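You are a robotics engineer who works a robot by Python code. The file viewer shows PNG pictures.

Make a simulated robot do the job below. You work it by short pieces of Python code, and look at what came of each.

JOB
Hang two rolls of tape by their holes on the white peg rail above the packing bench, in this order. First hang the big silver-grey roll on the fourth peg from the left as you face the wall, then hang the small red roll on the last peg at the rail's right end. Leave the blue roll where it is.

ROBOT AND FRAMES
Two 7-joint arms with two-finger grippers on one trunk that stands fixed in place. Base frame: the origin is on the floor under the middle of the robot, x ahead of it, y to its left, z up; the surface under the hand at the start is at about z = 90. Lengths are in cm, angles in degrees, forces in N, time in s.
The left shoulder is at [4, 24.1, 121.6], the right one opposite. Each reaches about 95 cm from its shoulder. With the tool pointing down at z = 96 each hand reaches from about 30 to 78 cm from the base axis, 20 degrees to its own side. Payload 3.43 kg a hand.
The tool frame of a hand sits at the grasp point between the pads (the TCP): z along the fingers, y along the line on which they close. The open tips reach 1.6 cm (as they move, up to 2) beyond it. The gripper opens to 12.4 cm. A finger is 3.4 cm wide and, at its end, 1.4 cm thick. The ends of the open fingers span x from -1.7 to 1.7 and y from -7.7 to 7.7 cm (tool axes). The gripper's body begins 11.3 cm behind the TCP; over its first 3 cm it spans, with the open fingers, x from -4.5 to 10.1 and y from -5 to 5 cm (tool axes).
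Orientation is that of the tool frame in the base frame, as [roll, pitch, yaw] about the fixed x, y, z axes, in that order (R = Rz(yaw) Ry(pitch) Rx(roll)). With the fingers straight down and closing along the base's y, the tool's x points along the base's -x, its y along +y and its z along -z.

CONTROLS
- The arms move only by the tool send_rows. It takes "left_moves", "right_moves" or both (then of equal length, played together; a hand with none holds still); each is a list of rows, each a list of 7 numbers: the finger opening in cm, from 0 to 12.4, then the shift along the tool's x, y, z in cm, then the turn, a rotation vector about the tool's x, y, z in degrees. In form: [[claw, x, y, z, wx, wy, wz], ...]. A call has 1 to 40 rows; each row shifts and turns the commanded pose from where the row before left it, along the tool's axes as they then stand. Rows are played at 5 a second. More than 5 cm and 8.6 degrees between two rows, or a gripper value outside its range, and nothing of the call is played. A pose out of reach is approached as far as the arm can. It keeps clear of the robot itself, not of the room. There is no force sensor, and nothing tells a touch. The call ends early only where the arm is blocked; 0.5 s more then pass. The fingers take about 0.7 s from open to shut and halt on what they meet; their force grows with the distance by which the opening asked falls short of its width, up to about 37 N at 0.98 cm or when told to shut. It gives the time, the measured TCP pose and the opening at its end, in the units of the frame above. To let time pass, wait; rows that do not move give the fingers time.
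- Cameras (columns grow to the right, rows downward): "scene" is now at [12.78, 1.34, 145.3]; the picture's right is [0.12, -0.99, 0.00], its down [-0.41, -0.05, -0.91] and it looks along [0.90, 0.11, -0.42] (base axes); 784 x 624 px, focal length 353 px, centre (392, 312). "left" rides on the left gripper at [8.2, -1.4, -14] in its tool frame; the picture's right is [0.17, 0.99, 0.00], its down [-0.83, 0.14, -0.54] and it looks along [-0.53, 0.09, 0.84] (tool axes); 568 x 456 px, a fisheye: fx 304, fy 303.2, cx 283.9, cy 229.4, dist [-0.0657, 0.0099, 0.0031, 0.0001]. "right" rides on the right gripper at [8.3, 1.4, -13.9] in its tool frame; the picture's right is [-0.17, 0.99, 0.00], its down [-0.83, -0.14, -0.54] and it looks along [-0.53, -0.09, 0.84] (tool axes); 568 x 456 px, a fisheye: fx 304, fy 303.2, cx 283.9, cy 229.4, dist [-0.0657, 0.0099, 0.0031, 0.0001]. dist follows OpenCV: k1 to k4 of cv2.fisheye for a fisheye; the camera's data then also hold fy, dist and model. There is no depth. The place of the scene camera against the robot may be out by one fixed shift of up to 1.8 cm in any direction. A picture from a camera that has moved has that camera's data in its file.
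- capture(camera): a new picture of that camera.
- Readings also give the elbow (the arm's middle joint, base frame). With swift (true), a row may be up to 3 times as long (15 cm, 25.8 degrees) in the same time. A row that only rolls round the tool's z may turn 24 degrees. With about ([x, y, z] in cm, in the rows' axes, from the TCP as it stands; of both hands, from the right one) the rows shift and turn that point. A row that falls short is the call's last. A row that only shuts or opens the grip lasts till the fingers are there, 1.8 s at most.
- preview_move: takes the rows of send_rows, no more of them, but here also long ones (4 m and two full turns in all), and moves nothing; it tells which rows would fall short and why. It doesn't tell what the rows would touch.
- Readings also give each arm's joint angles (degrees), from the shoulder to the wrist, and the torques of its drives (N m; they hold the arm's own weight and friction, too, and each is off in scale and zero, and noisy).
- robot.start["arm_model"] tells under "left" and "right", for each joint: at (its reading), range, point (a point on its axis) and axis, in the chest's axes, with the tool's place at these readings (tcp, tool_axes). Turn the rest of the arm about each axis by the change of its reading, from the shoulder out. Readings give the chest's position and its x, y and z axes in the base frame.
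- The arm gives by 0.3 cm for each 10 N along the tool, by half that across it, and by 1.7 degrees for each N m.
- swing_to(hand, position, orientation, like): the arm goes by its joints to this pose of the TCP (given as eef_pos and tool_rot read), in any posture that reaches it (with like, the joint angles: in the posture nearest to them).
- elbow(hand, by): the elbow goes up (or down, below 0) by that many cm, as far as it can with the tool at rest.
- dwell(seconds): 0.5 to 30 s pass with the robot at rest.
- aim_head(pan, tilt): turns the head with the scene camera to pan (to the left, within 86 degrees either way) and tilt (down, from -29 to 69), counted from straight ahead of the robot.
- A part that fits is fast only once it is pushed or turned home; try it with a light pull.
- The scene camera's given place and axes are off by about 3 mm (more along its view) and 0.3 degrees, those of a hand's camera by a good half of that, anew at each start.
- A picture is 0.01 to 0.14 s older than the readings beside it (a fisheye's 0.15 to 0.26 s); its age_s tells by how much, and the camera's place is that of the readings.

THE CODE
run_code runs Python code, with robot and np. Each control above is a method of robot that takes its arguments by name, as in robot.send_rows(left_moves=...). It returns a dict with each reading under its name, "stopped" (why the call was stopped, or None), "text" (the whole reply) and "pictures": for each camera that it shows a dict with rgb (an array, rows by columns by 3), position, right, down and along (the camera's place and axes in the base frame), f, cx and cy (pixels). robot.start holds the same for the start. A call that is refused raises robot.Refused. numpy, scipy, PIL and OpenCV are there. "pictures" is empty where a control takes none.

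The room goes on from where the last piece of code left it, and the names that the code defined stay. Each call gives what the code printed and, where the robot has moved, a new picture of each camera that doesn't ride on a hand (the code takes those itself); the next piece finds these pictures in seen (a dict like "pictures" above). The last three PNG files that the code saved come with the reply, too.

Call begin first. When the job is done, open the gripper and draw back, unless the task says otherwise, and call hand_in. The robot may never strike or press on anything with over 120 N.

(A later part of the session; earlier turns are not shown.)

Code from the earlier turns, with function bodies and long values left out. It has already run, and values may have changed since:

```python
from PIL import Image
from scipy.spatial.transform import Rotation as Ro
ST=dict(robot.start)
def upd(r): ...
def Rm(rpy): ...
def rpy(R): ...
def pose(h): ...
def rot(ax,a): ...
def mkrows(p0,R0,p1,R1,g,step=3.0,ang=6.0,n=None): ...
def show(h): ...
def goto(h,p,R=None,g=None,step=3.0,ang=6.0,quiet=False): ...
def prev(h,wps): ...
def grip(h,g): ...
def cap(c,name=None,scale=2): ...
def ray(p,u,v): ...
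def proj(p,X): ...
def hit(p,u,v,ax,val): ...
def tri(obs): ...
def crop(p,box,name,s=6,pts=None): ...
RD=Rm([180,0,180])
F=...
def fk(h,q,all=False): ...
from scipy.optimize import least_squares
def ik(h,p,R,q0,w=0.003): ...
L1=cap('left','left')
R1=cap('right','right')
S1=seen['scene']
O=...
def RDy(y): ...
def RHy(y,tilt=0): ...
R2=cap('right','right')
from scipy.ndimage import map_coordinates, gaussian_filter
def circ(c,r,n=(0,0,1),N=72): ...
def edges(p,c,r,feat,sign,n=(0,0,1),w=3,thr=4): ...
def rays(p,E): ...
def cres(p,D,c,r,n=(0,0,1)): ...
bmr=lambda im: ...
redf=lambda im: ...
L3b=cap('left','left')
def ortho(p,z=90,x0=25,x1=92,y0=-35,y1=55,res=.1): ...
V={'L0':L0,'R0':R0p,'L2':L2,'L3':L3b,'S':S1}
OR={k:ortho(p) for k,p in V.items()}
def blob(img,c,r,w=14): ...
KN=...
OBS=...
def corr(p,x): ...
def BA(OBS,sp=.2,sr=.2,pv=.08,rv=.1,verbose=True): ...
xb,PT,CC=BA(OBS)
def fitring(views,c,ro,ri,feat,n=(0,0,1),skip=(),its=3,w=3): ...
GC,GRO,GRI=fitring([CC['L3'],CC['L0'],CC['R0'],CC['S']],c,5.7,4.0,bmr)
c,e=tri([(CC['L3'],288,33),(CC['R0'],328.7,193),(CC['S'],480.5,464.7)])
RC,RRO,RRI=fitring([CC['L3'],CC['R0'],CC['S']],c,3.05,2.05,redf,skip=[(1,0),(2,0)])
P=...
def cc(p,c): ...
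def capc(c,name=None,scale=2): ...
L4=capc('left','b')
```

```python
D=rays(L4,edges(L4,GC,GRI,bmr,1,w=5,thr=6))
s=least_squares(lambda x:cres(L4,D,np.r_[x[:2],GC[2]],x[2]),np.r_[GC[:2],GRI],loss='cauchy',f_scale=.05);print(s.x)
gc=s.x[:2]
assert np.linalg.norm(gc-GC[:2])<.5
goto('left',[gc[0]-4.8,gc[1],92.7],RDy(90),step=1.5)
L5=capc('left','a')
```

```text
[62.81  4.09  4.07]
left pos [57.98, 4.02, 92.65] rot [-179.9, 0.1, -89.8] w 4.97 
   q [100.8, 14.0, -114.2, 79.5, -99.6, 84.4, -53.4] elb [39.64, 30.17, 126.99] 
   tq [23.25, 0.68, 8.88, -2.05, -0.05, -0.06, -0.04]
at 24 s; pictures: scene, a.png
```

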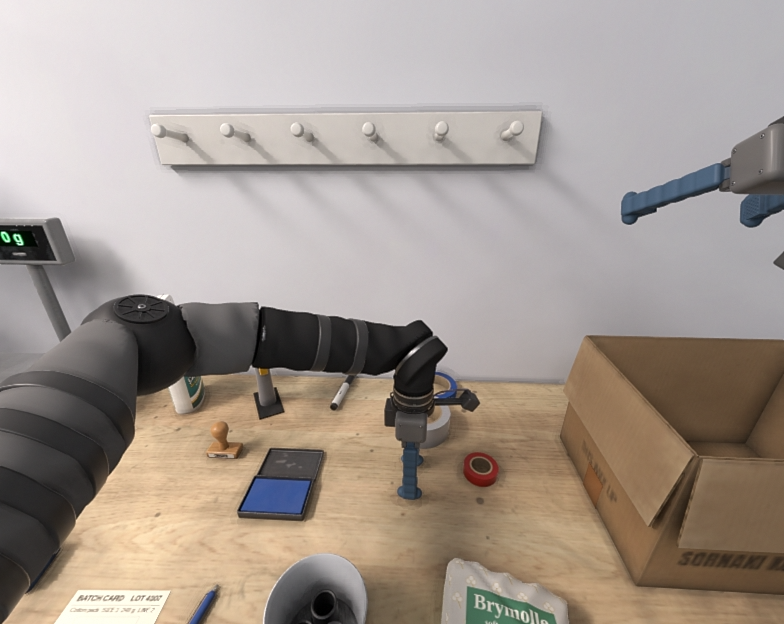

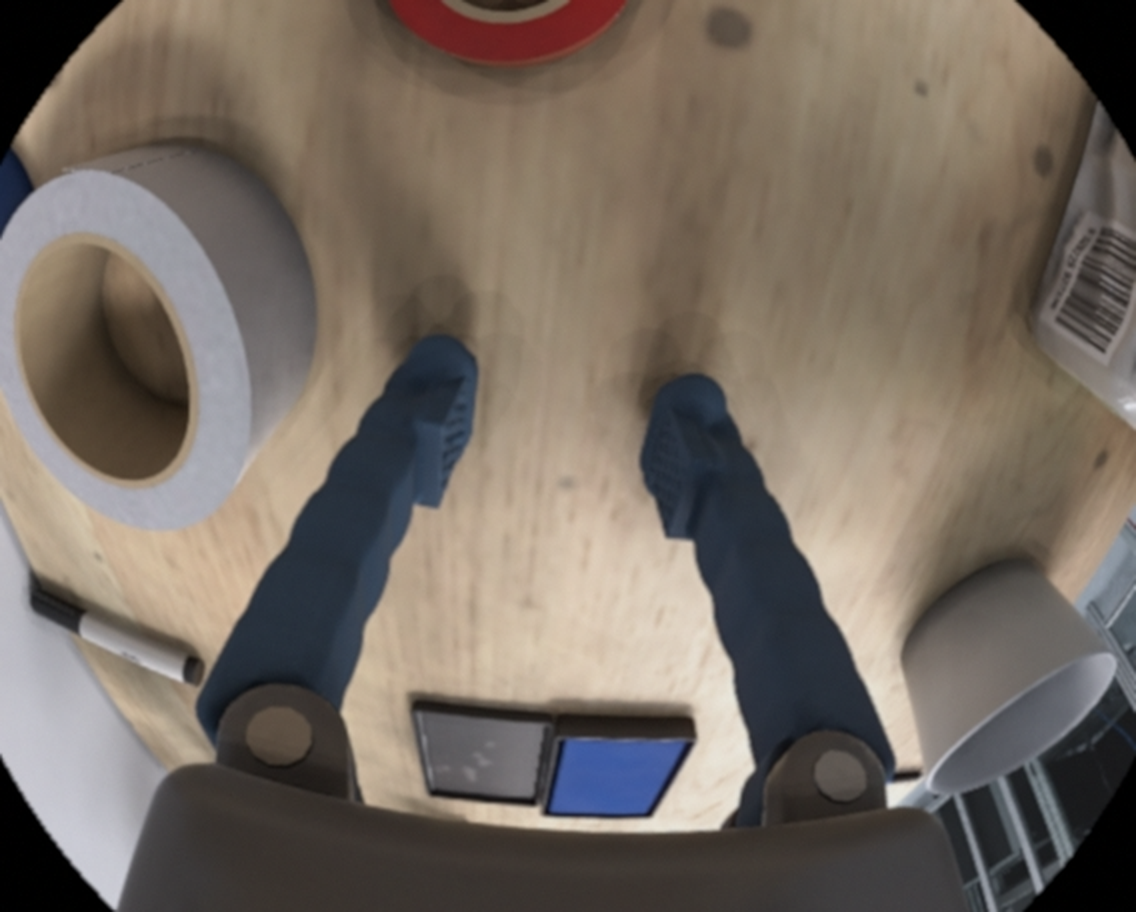

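```python
goto('left',[58,4,110],RDy(90),step=2.5)
upd(robot.dwell(seconds=1))
L6=capc('left','a');S2=capc('scene')
upd(robot.dwell(seconds=2))
L6b=capc('left');print(np.abs(L6b['rgb'].astype(float)-L6['rgb']).mean())
crop(L6b,(60,40,300,220),'b',5,proj(L6b,np.vstack([circ(GC,GRO),circ(RC,RRO)])))
```

```text
left pos [57.95, 4.02, 110.02] rot [179.9, -0.1, -90.3] w 4.97 
   q [116.3, 13.6, -111.0, 75.5, -92.6, 100.9, -65.9] elb [36.95, 29.89, 136.71] 
   tq [22.82, 1.91, 8.36, -3.59, -0.03, -0.03, -0.04]
3.8800783502182687
at 29 s; pictures: scene, a.png, b.png
```

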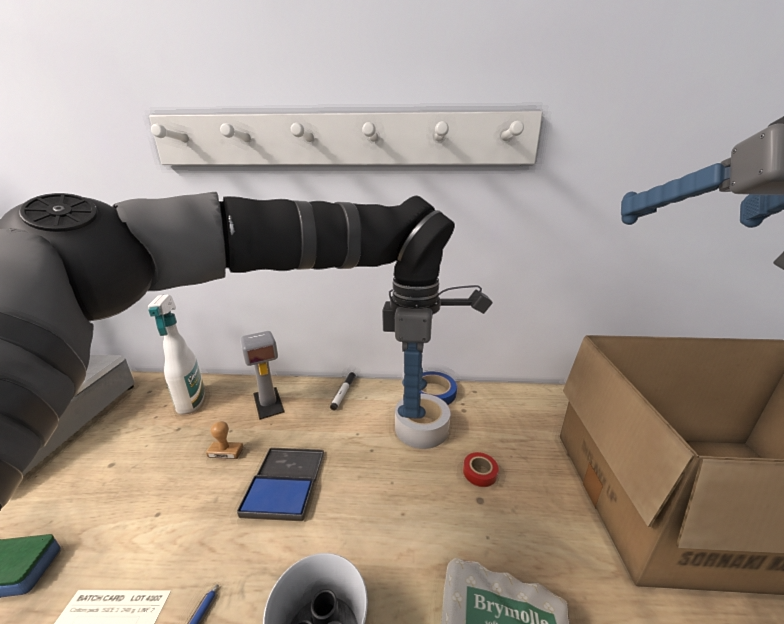

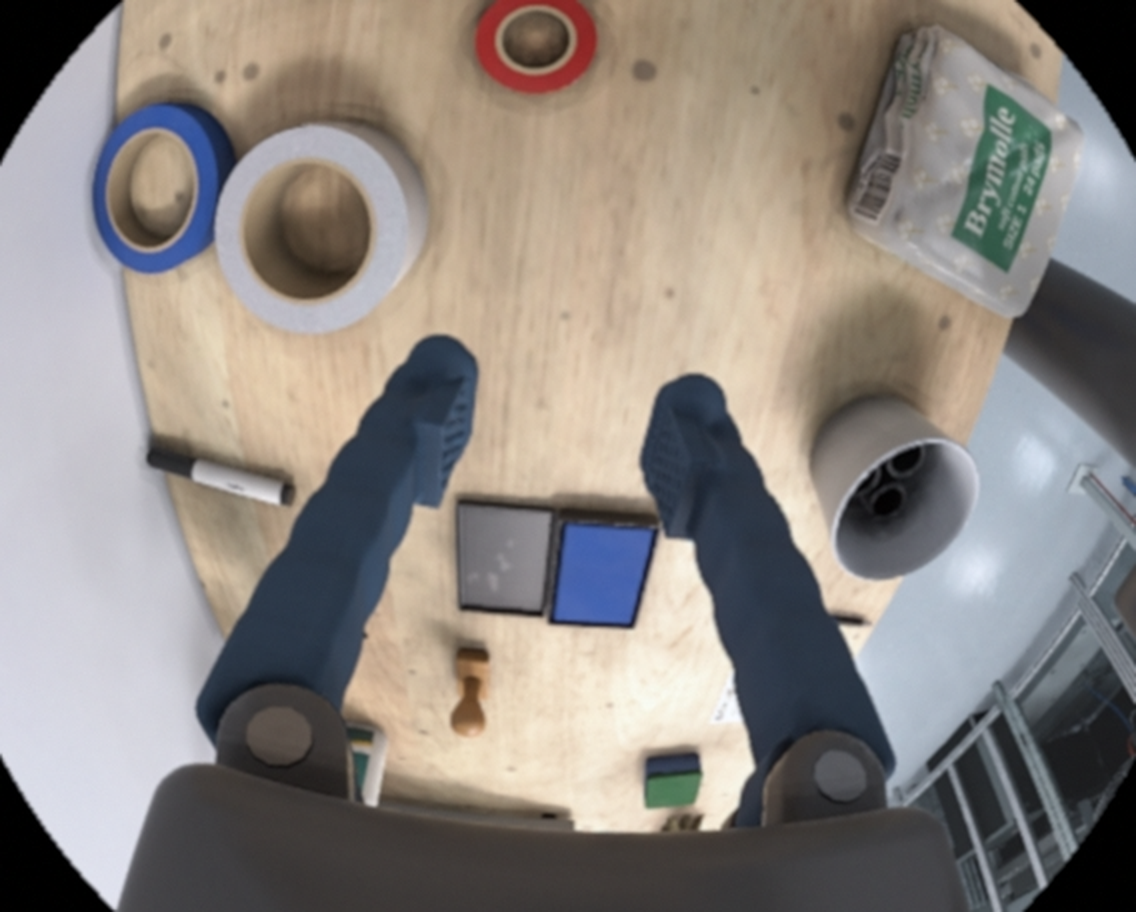

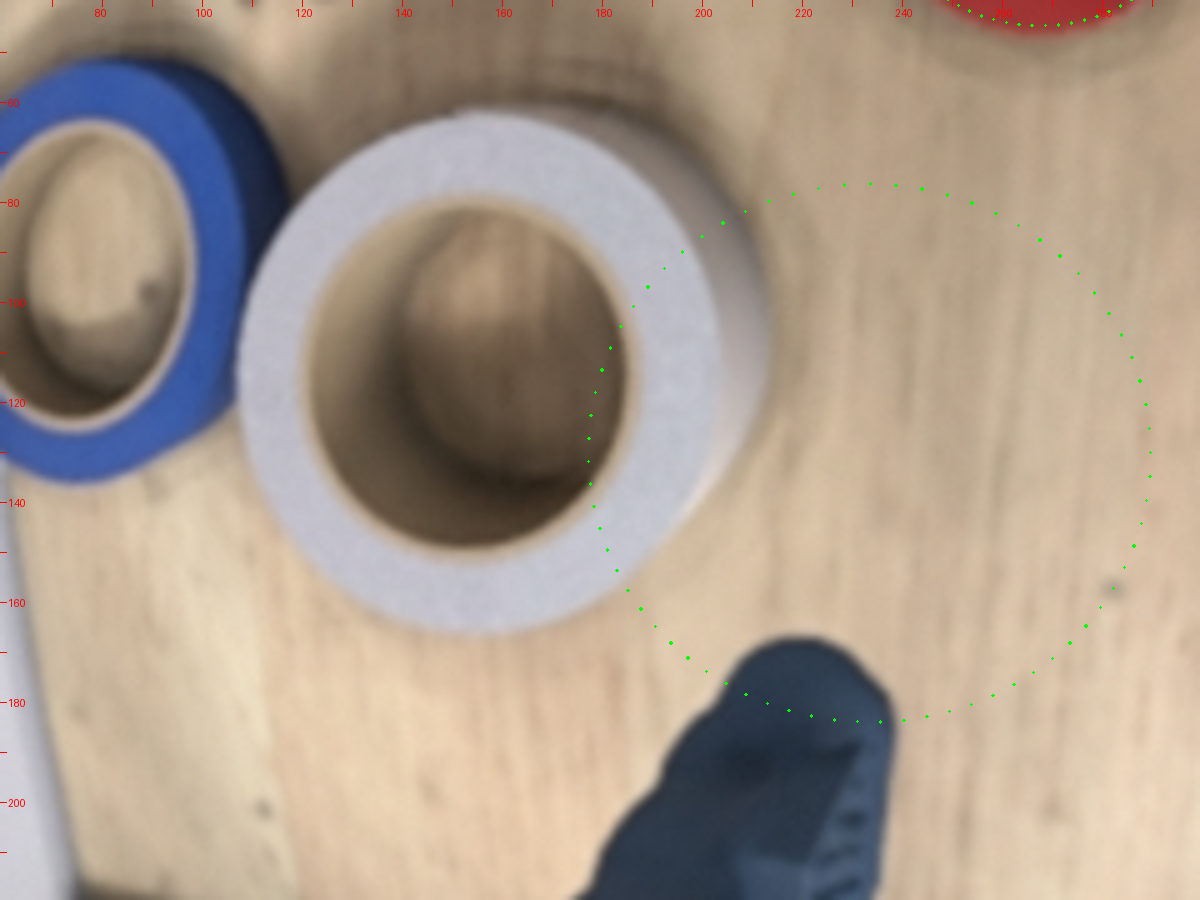

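```python
def findgrey(p,c0,w=5):
    c=np.array(c0,float)
    for it in range(2):
        D=rays(p,edges(p,c,GRI,bmr,1,w=w,thr=6))
        s=least_squares(lambda x:cres(p,D,np.r_[x[:2],GC[2]],x[2]),np.r_[c[:2],GRI],loss='cauchy',f_scale=.05);c=np.r_[s.x[:2],GC[2]]
    print('grey',s.x,len(D),np.median(abs(s.fun)));return c
g2=findgrey(L6b,hit(L6b,154,115,2,GC[2]))
prev('left',[([g2[0]-4.8,g2[1],100],RDy(90)),([g2[0]-4.8,g2[1],92.7],RDy(90))])
goto('left',[g2[0]-4.8,g2[1],99.5],RDy(90),step=2.5)
upd(robot.dwell(seconds=1.5))
L7=capc('left','a');g3=findgrey(L7,g2)
```

```text
grey [71.67  2.85  4.12] 72 0.008707248032258086
every row is in reach
left pos [66.97, 2.87, 99.48] rot [179.9, -0.2, -90.2] w 4.97 
   q [102.0, 1.9, -114.8, 47.5, -93.8, 97.1, -78.8] elb [40.13, 22.42, 127.79] 
   tq [25.9, 1.44, 6.26, -3.85, -0.04, -0.06, -0.13]
grey [71.48  2.82  4.1 ] 60 0.007270367884548712
at 32 s; pictures: scene, a.png
```

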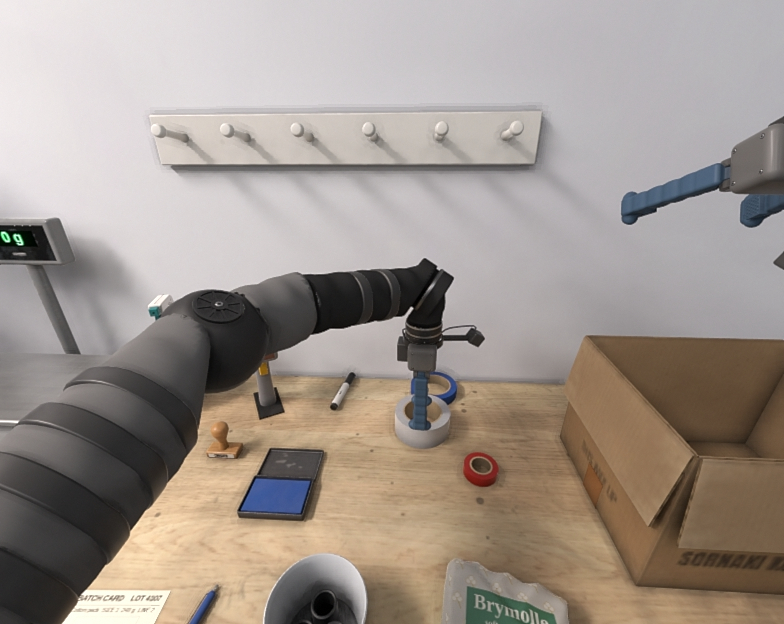

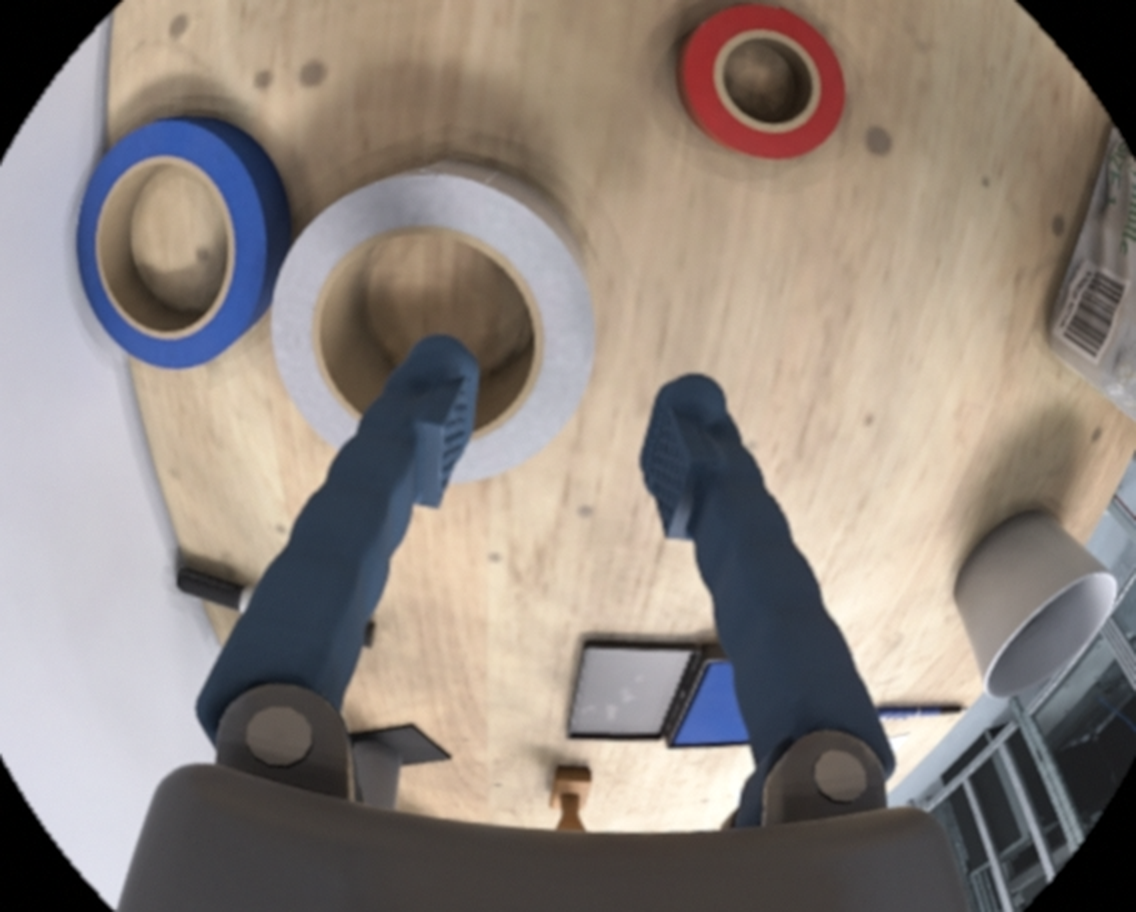

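```python
goto('left',[g3[0]-4.8,g3[1],92.7],RDy(90),step=1.5)
upd(robot.dwell(seconds=.5))
L8=capc('left','a');g4=findgrey(L8,g3,w=8)
if np.linalg.norm(g4-g3)<.6:
    upd(robot.send_rows(left_moves=[[w,0,0,0,0,0,0] for w in (4,3.3,2.7,2.2,1.7,1.2)]))
    grip('left',0)
    L9=capc('left','b')
```

```text
left pos [66.76, 2.93, 92.64] rot [179.9, -0.1, -89.7] w 4.97 
   q [96.0, 1.9, -115.0, 47.8, -95.1, 90.8, -74.7] elb [40.76, 22.62, 124.23] 
   tq [25.51, 0.48, 6.19, -3.2, 0.0, -0.04, -0.02]
grey [71.56  2.6   4.12] 63 0.0077413667500332295
left pos [66.83, 2.72, 92.68] rot [179.9, 0.4, -89.8] w 2.04 
   q [96.0, 1.5, -115.3, 47.6, -95.3, 91.1, -74.8] elb [40.79, 22.09, 123.99] 
   tq [25.82, 0.69, 6.14, -3.46, 0.09, 0.17, -0.09]
at 37 s; pictures: scene, a.png, b.png
```

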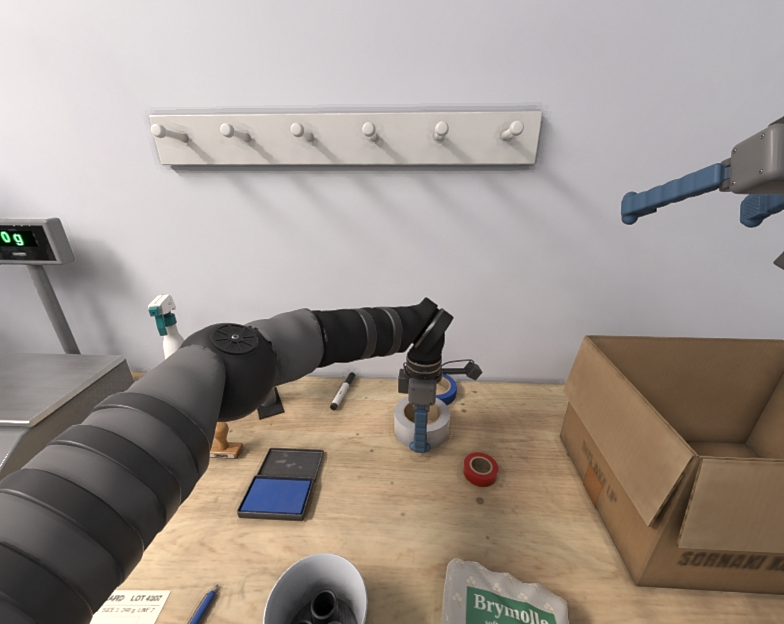

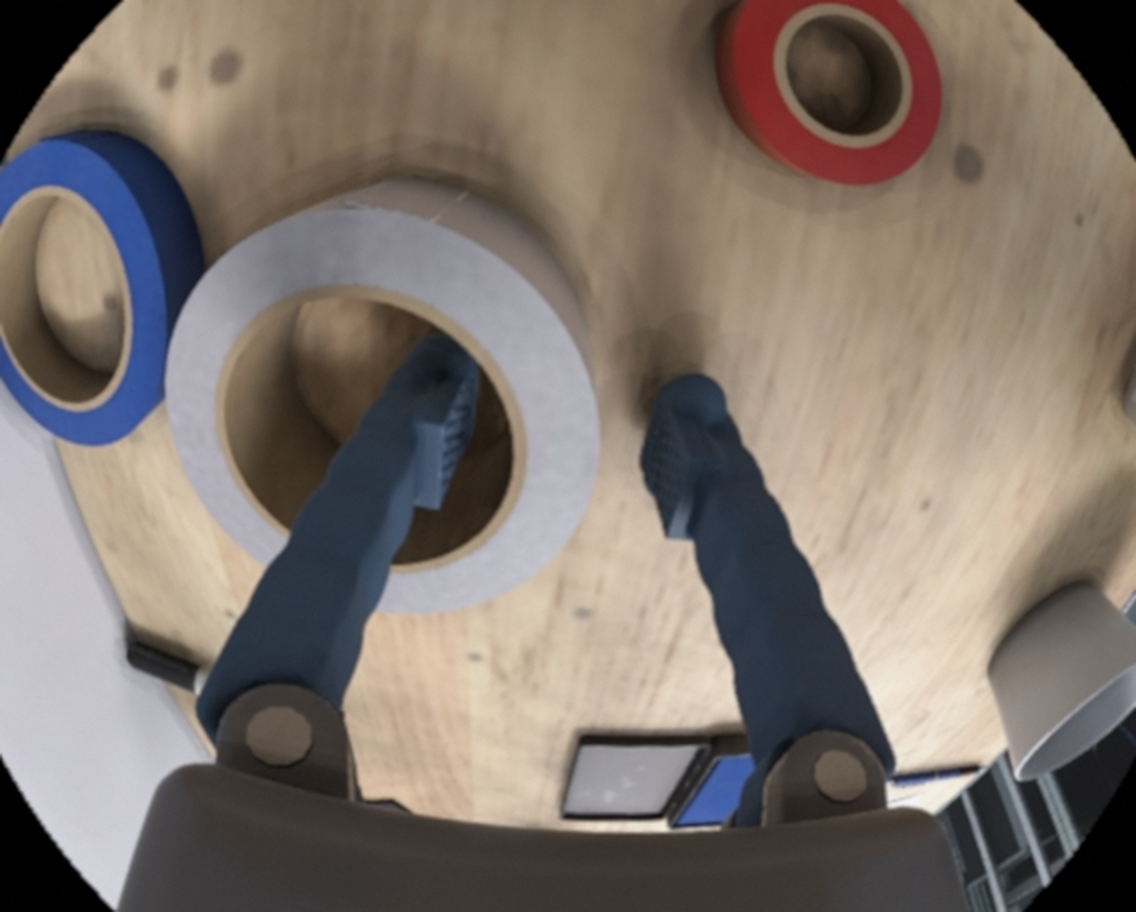

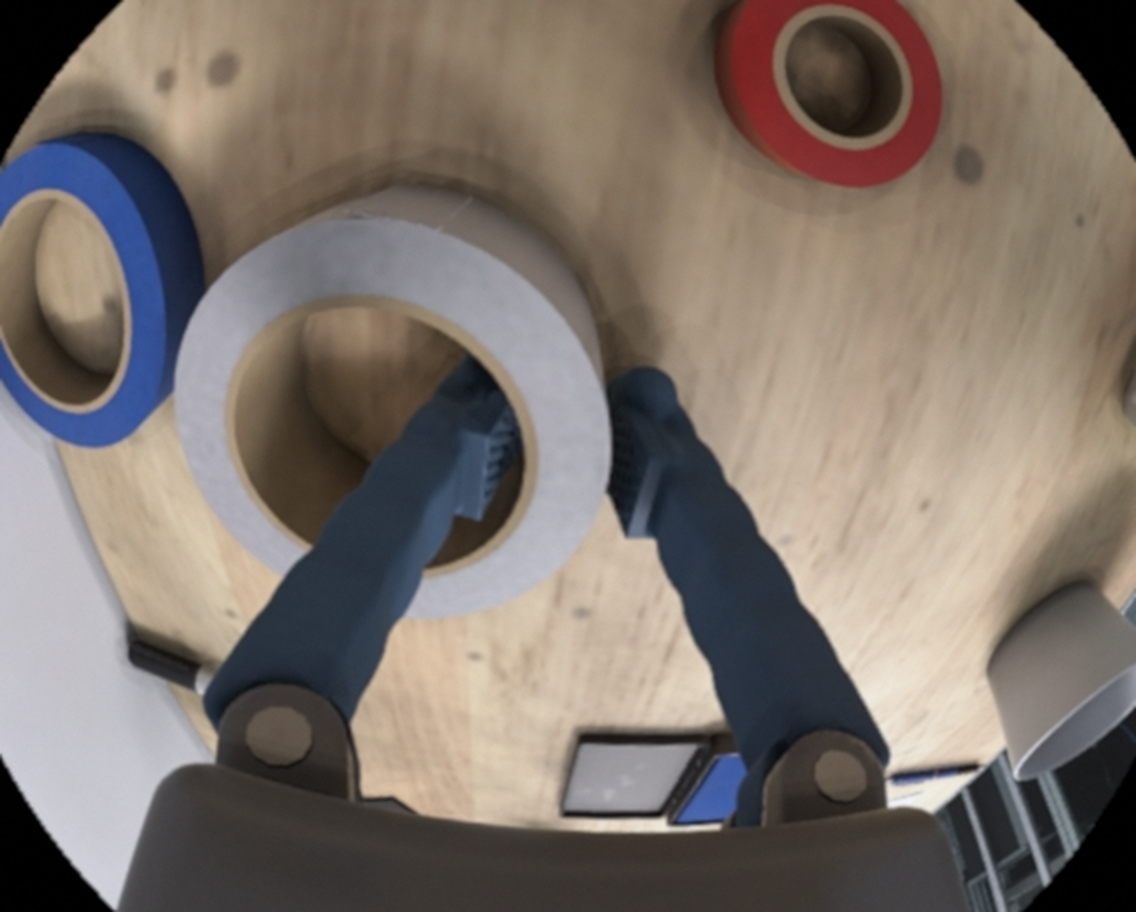

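```python
p,R=pose('left')
goto('left',p+[-.3,0,4],R,step=.8)
upd(robot.dwell(seconds=1))
L10=capc('left','a')
```

```text
left pos [66.36, 2.75, 96.75] rot [180.0, 0.5, -89.7] w 2.04 
   q [100.0, 2.5, -114.9, 50.2, -94.7, 94.0, -75.0] elb [40.46, 22.82, 126.62] 
   tq [27.65, 1.67, 7.1, -3.32, -0.12, -0.14, -0.03]
at 39 s; pictures: scene, a.png
```

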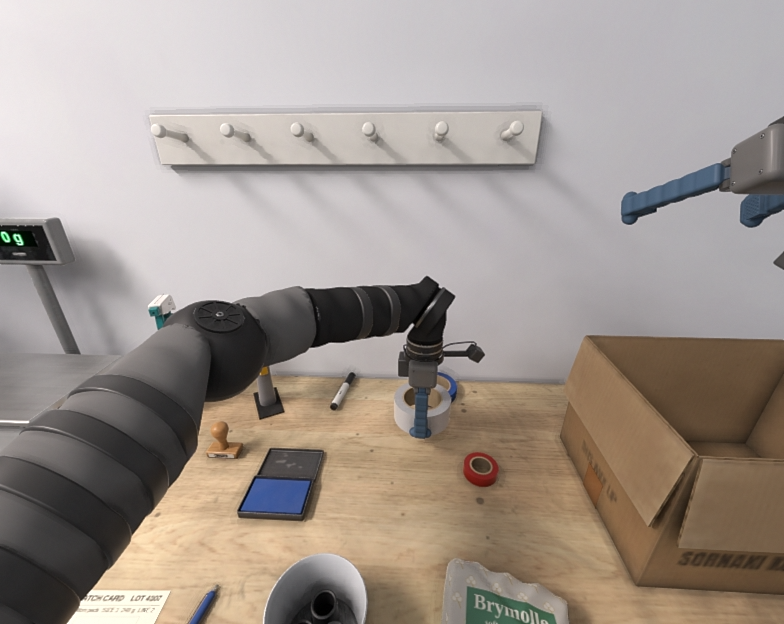

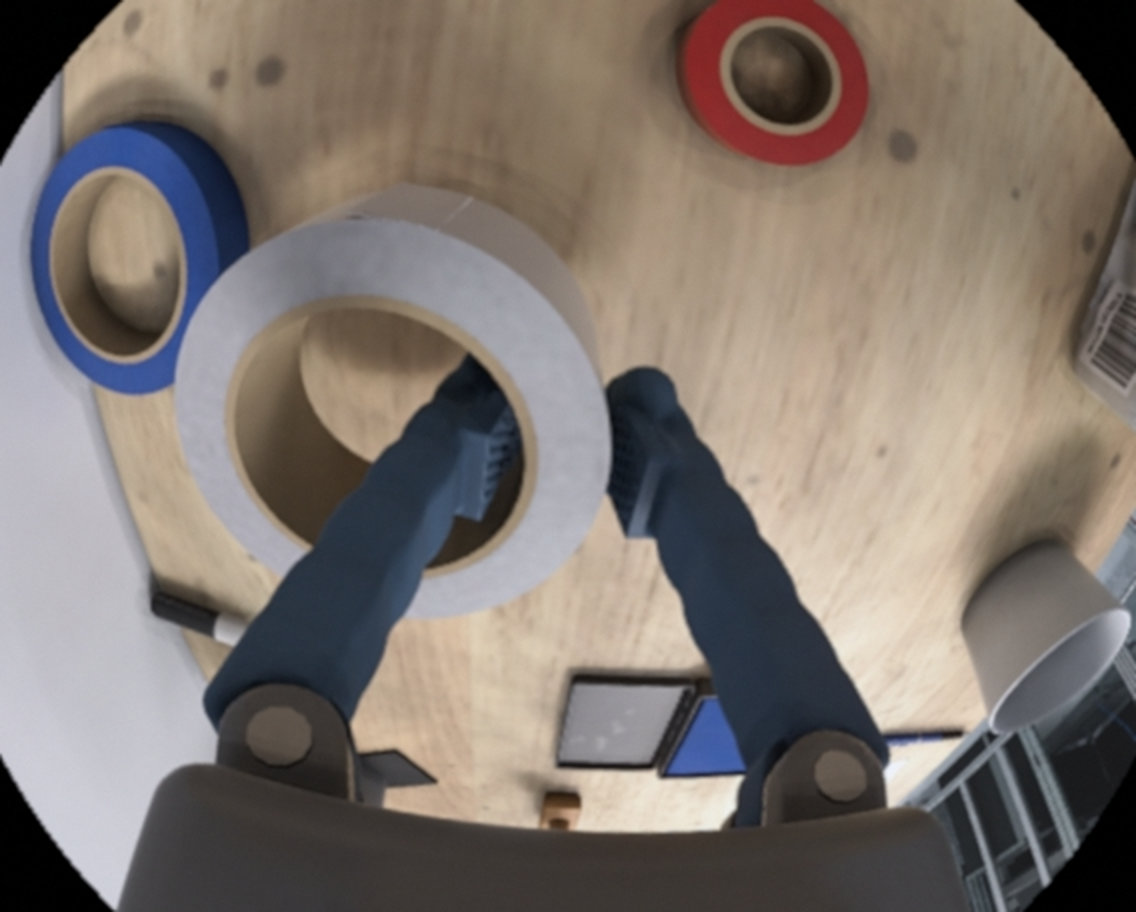

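```python
def totool(p,h):
    P,R=pose(h);q=dict(p);q['position']=R.T@(p['position']-P)
    for k in('right','down','along'): q[k]=R.T@p[k]
    return q
def fitheld(pt,c,n,ro,ri,feat,w=5,skip=()):
    c=np.array(c,float);n=np.array(n,float)
    for it in range(3):
        dat=[]
        for k,(r_,sg) in enumerate([(ro,-1),(ri,1)]):
            if k in skip: continue
            E=edges(pt,c,r_,feat,sg,n=n,thr=4,w=w if it==0 else 3)
            if len(E): dat.append((rays(pt,E),r_))
        s=least_squares(lambda x:np.concatenate([cres(pt,D,x[:3],r_,[x[3],x[4],1]) for D,r_ in dat]),np.r_[c,n[:2]/n[2]],loss='cauchy',f_scale=.03)
        c=s.x[:3];n=np.array([s.x[3],s.x[4],1]);n/=np.linalg.norm(n)
    print('held',c,n,np.median(abs(s.fun)),len(s.fun));return c,n
Lt=totool(L10,'left')
hc,hn=fitheld(Lt,[0,-4.8,-2.1],[0,0,1],GRO,4.1,bmr)
crop(L10,(70,80,350,330),'a',4,proj(Lt,np.vstack([circ(hc,GRO,hn),circ(hc,4.1,hn),circ(hc+4.8*hn,3.8,hn)])))
WY=4.0
A=rot([0,0,1],WY)@rot([0,1,0],7.7)@np.array([1,0,0.]);U=rot([0,0,1],WY)@rot([0,1,0],7.7)@np.array([0,0,1.]);Wl=np.cross(U,A)
RG=RHy(90,7.7);print(RG,A,U)
K4=np.array([79.9,13.9,147.86]);r4=K4+7.35*A;print(r4)
def gpose(d,up):  # near-face centre: d along the peg from the knob centre; peg axis 'up' above the hole centre
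    return K4+d*A-up*U-RG@hc
print(gpose(-11,1.4),gpose(1.65,1.4))
prev('left',[([63,5,110],RDy(90)),([62,10,125],rot([0,1,0],-30)@RDy(90)),(gpose(-11,1.4),RG),(gpose(1.65,1.4),RG),(gpose(1.65,3.1),RG)])
```

```text
held [-0.02 -4.39 -1.99] [ 0.01 -0.    1.  ] 0.0017534853159659747 111
[[ 0.07 -0.13  0.99]
 [-1.   -0.01  0.07]
 [-0.   -0.99 -0.13]] [ 0.99  0.07 -0.13] [0.13 0.01 0.99]
[ 87.17  14.41 146.88]
[ 70.22  13.21 143.33] [ 82.72  14.08 141.64]
every row is in reach
at 39 s; pictures: scene, a.png
```

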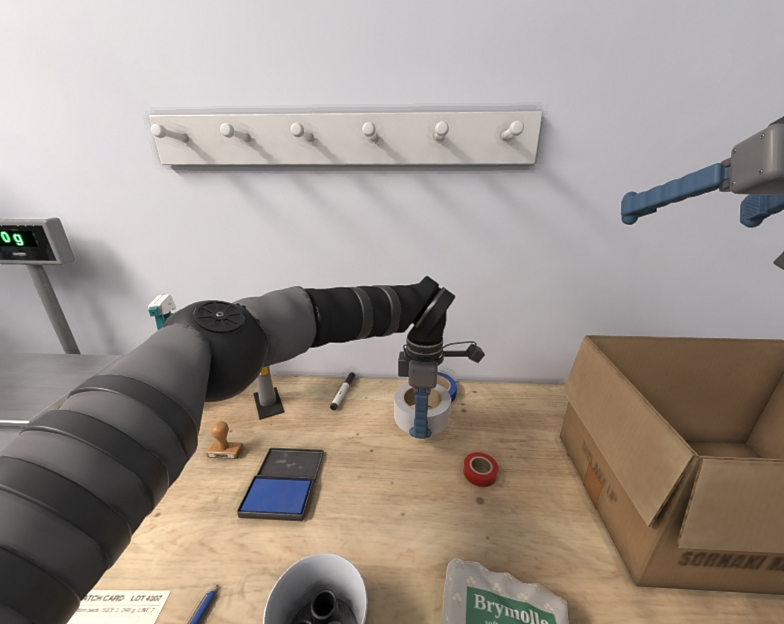

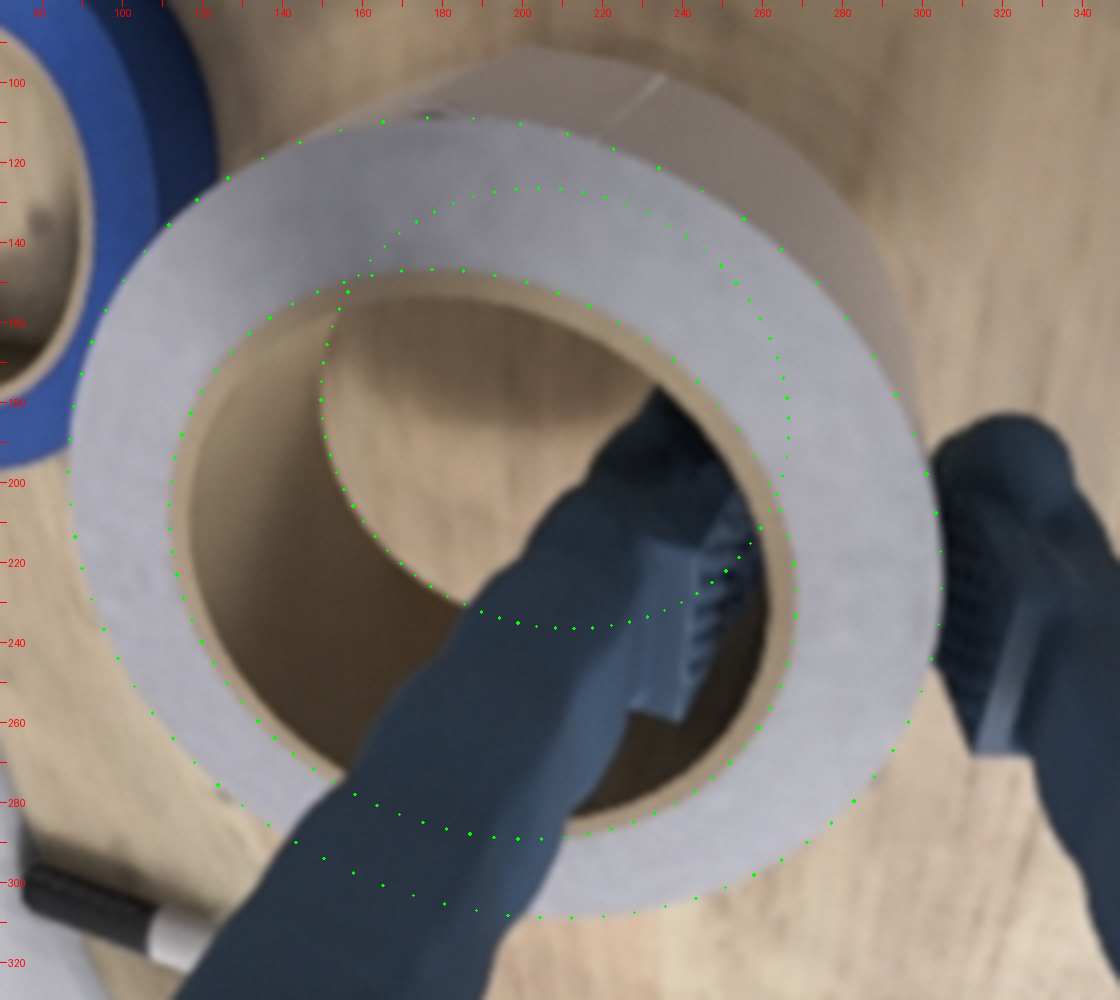

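```python
goto('left',[63,5,110],RDy(90),step=2)
goto('left',[62,10,125],rot([0,1,0],-30)@RDy(90),step=2,ang=4)
goto('left',gpose(-11,1.4),RG,step=2,ang=4)
# right camera as side observer
RS=rot([0,0,1],50)@rot([0,1,0],-62)@RD
prev('right',[([74,-20,144],RS)])
upd(robot.dwell(seconds=.5))
L11=capc('left','a')
```

```text
left pos [62.94, 5.15, 109.88] rot [-180.0, 0.0, -89.8] w 2.04 
   q [114.0, 9.5, -113.3, 61.7, -92.5, 103.4, -76.0] elb [38.06, 27.2, 135.27] 
   tq [26.09, 1.34, 7.66, -4.32, 0.01, 0.03, -0.04]
left pos [62.0, 9.97, 125.01] rot [-150.3, -0.4, -90.1] w 2.04 
   q [131.5, 25.5, -109.1, 89.9, -105.7, 90.6, -55.4] elb [30.3, 36.98, 143.77] 
   tq [21.16, -0.38, 8.87, -5.77, -0.81, -0.58, -0.09]
left pos [70.06, 13.29, 143.44] rot [-97.2, 0.2, -86.0] w 2.04 
   q [138.6, 28.7, -114.1, 98.6, -152.9, 75.1, -22.3] elb [27.08, 39.33, 145.93] 
   tq [19.68, -1.26, 8.6, -6.14, -1.5, -0.6, -0.03]
right hand would fall short: row 1 (row 1: joint 7 at its end (1 is at the shoulder); short by 9.7 cm and 29.0 degrees; another posture of the arm reaches the last pose)
at 47 s; pictures: scene, a.png
```

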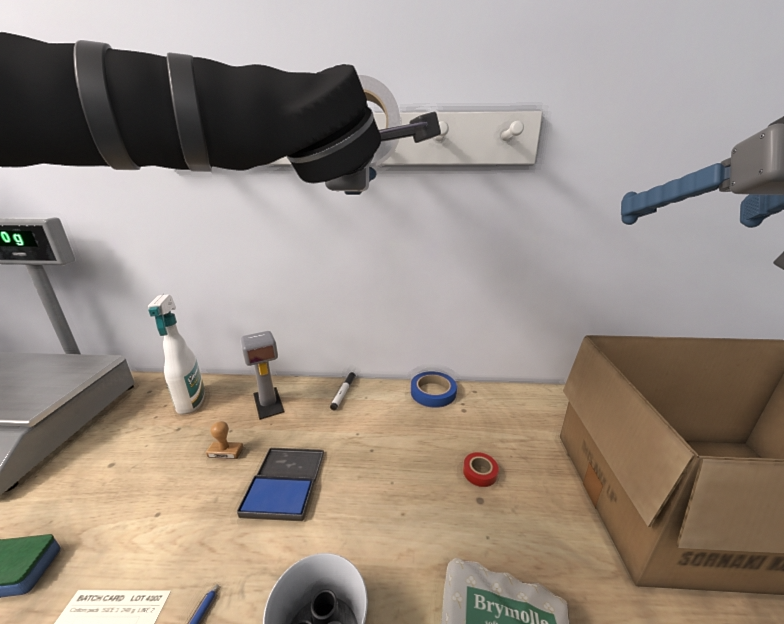

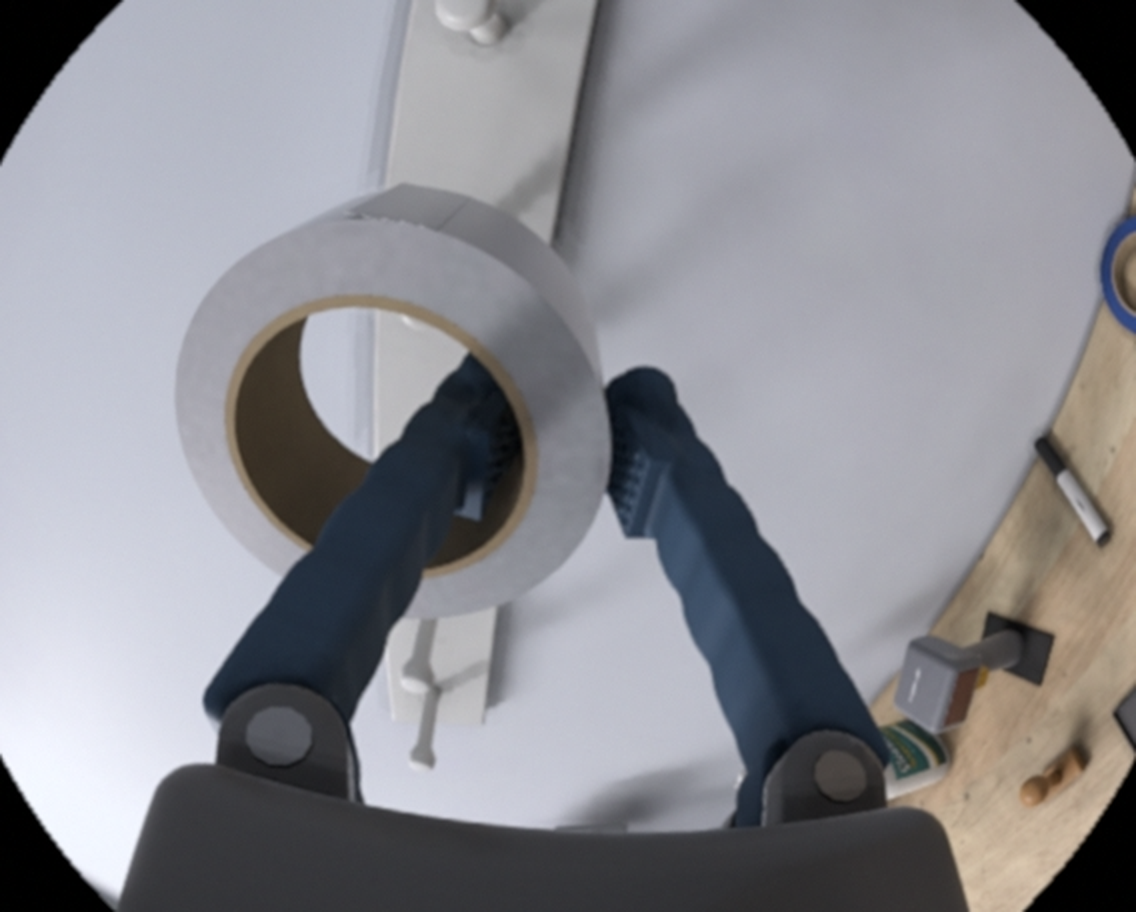

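```python
def camat(h,P,R):
    t=totool(cc(cap(h),h),h) if h not in CT else CT[h]
    CT[h]=t;q=dict(t);q['position']=np.array(P)+R@t['position']
    for k in('right','down','along'): q[k]=R@t[k]
    return q
CT={}
qr=np.array(ST['right_joint angles'])
for P in ([72,-14,144],[76,-20,144]):
  for yw in (40,55):
    for rl in (-20,-45,-70):
        R=rot([0,0,1],yw)@rot([0,1,0],-70)@RDy(rl)
        q,e=ik('right',np.array(P,float),R,qr);c=camat('right',P,R)
        print(P,yw,rl,q.round(0),round(e,2),c['position'],proj(c,[K4,r4]).ravel().round(0))
pts=np.vstack([K4+d*A for d in np.arange(0,7.4,.5)]+[K4-12.55*Wl+d*A for d in (0,7.35)]+[K4+s*12.55*Wl+d*A for d in (0,7.35) for s in (1,2,3)])
crop(L11,(160,0,330,400),'a',3,proj(L11,pts))
```

```text
[72, -14, 144] 40 -20 [ 120.   41.  -87.   78.  -90.   53. -169.] 0.99 [ 57.5  -21.02 141.95] [436. 154. 398. 158.]
[72, -14, 144] 40 -45 [ 110.   39.  -71.   75. -100.   64. -150.] 0.0 [ 56.37 -18.43 144.15] [438.  91. 407. 110.]
[72, -14, 144] 40 -70 [ 110.   39.  -70.   75. -102.   65. -125.] 0.0 [ 56.29 -16.6  147.23] [409.  29. 394.  61.]
[72, -14, 144] 55 -20 [ 114.   44.  -80.   84.  -90.   50. -169.] 7.09 [ 59.81 -24.54 141.95] [389. 172. 350. 179.]
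[72, -14, 144] 55 -45 [ 106.   37.  -64.   69.  -90.   69. -169.] 2.15 [ 58.05 -22.33 144.15] [404. 127. 373. 149.]
[72, -14, 144] 55 -70 [ 106.   34.  -63.   61.  -89.   75. -154.] 0.0 [ 57.5  -20.57 147.23] [398.  78. 381. 112.]
[76, -20, 144] 40 -20 [ 119.   43.  -89.   75.  -90.   49. -169.] 4.11 [ 61.5  -27.02 141.95] [473. 136. 435. 141.]
[76, -20, 144] 40 -45 [ 109.   37.  -68.   61.  -96.   68. -167.] 0.0 [ 60.37 -24.43 144.15] [465.  57. 434.  78.]
[76, -20, 144] 40 -70 [ 108.   37.  -67.   61.  -96.   68. -142.] 0.0 [ 60.29 -22.6  147.23] [418. -15. 404.  19.]
[76, -20, 144] 55 -20 [ 114.   46.  -83.   81.  -90.   47. -169.] 10.25 [ 63.81 -30.54 141.95] [423. 153. 385. 161.]
[76, -20, 144] 55 -45 [ 106.   40.  -65.   66.  -90.   67. -169.] 5.54 [ 62.05 -28.33 144.15] [429.  95. 399. 118.]
[76, -20, 144] 55 -70 [ 107.   31.  -60.   44.  -90.   83. -169.] 0.72 [ 61.5  -26.57 147.23] [407.  37. 392.  71.]
at 47 s; pictures: a.png
```

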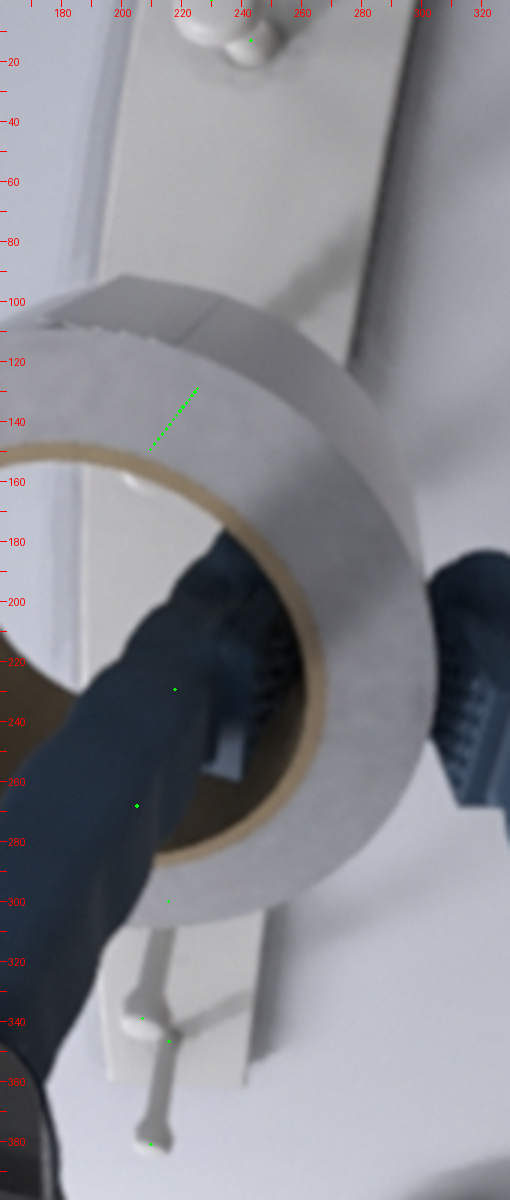

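```python
RS=rot([0,0,1],40)@rot([0,1,0],-70)@RDy(-45)
goto('right',[70,-16,144],RS,step=2,ang=5)
goto('left',gpose(-7,1.4),RG,step=1)
upd(robot.dwell(seconds=.7))
L12=capc('left');R3=capc('right')
def heldpts(h='left'):
    P,R=pose(h);c=P+R@hc;n=R@hn
    return np.vstack([circ(c,GRO,n),circ(c,3.8,n),circ(c+4.8*n,GRO,n)])
pts=np.vstack([K4+d*A for d in np.arange(0,7.4,.5)])
crop(L12,(70,60,350,330),'a',4,proj(L12,pts));crop(R3,(280,0,568,260),'b',4,proj(R3,np.vstack([pts,heldpts(),PT['k6'],PT['r6'],PT['k5']])))
Image.fromarray(R3['rgb']).resize((1136,912)).save('c.png')
```

```text
right pos [69.98, -16.06, 143.85] rot [117.7, 41.2, 149.3] w 12.37 
   q [113.5, 43.2, -75.0, 79.0, -96.1, 62.8, -149.8] elb [30.06, -47.01, 133.98] 
   tq [15.24, -2.65, 5.53, -0.34, 0.11, -0.91, 0.05]
left pos [74.29, 13.45, 142.73] rot [-97.3, -0.3, -85.9] w 2.04 
   q [134.0, 26.6, -113.4, 90.8, -152.8, 70.4, -22.8] elb [29.4, 38.02, 144.42] 
   tq [20.84, -1.01, 9.3, -6.1, -1.37, -0.64, -0.09]
at 52 s; pictures: scene, a.png, b.png, c.png
```

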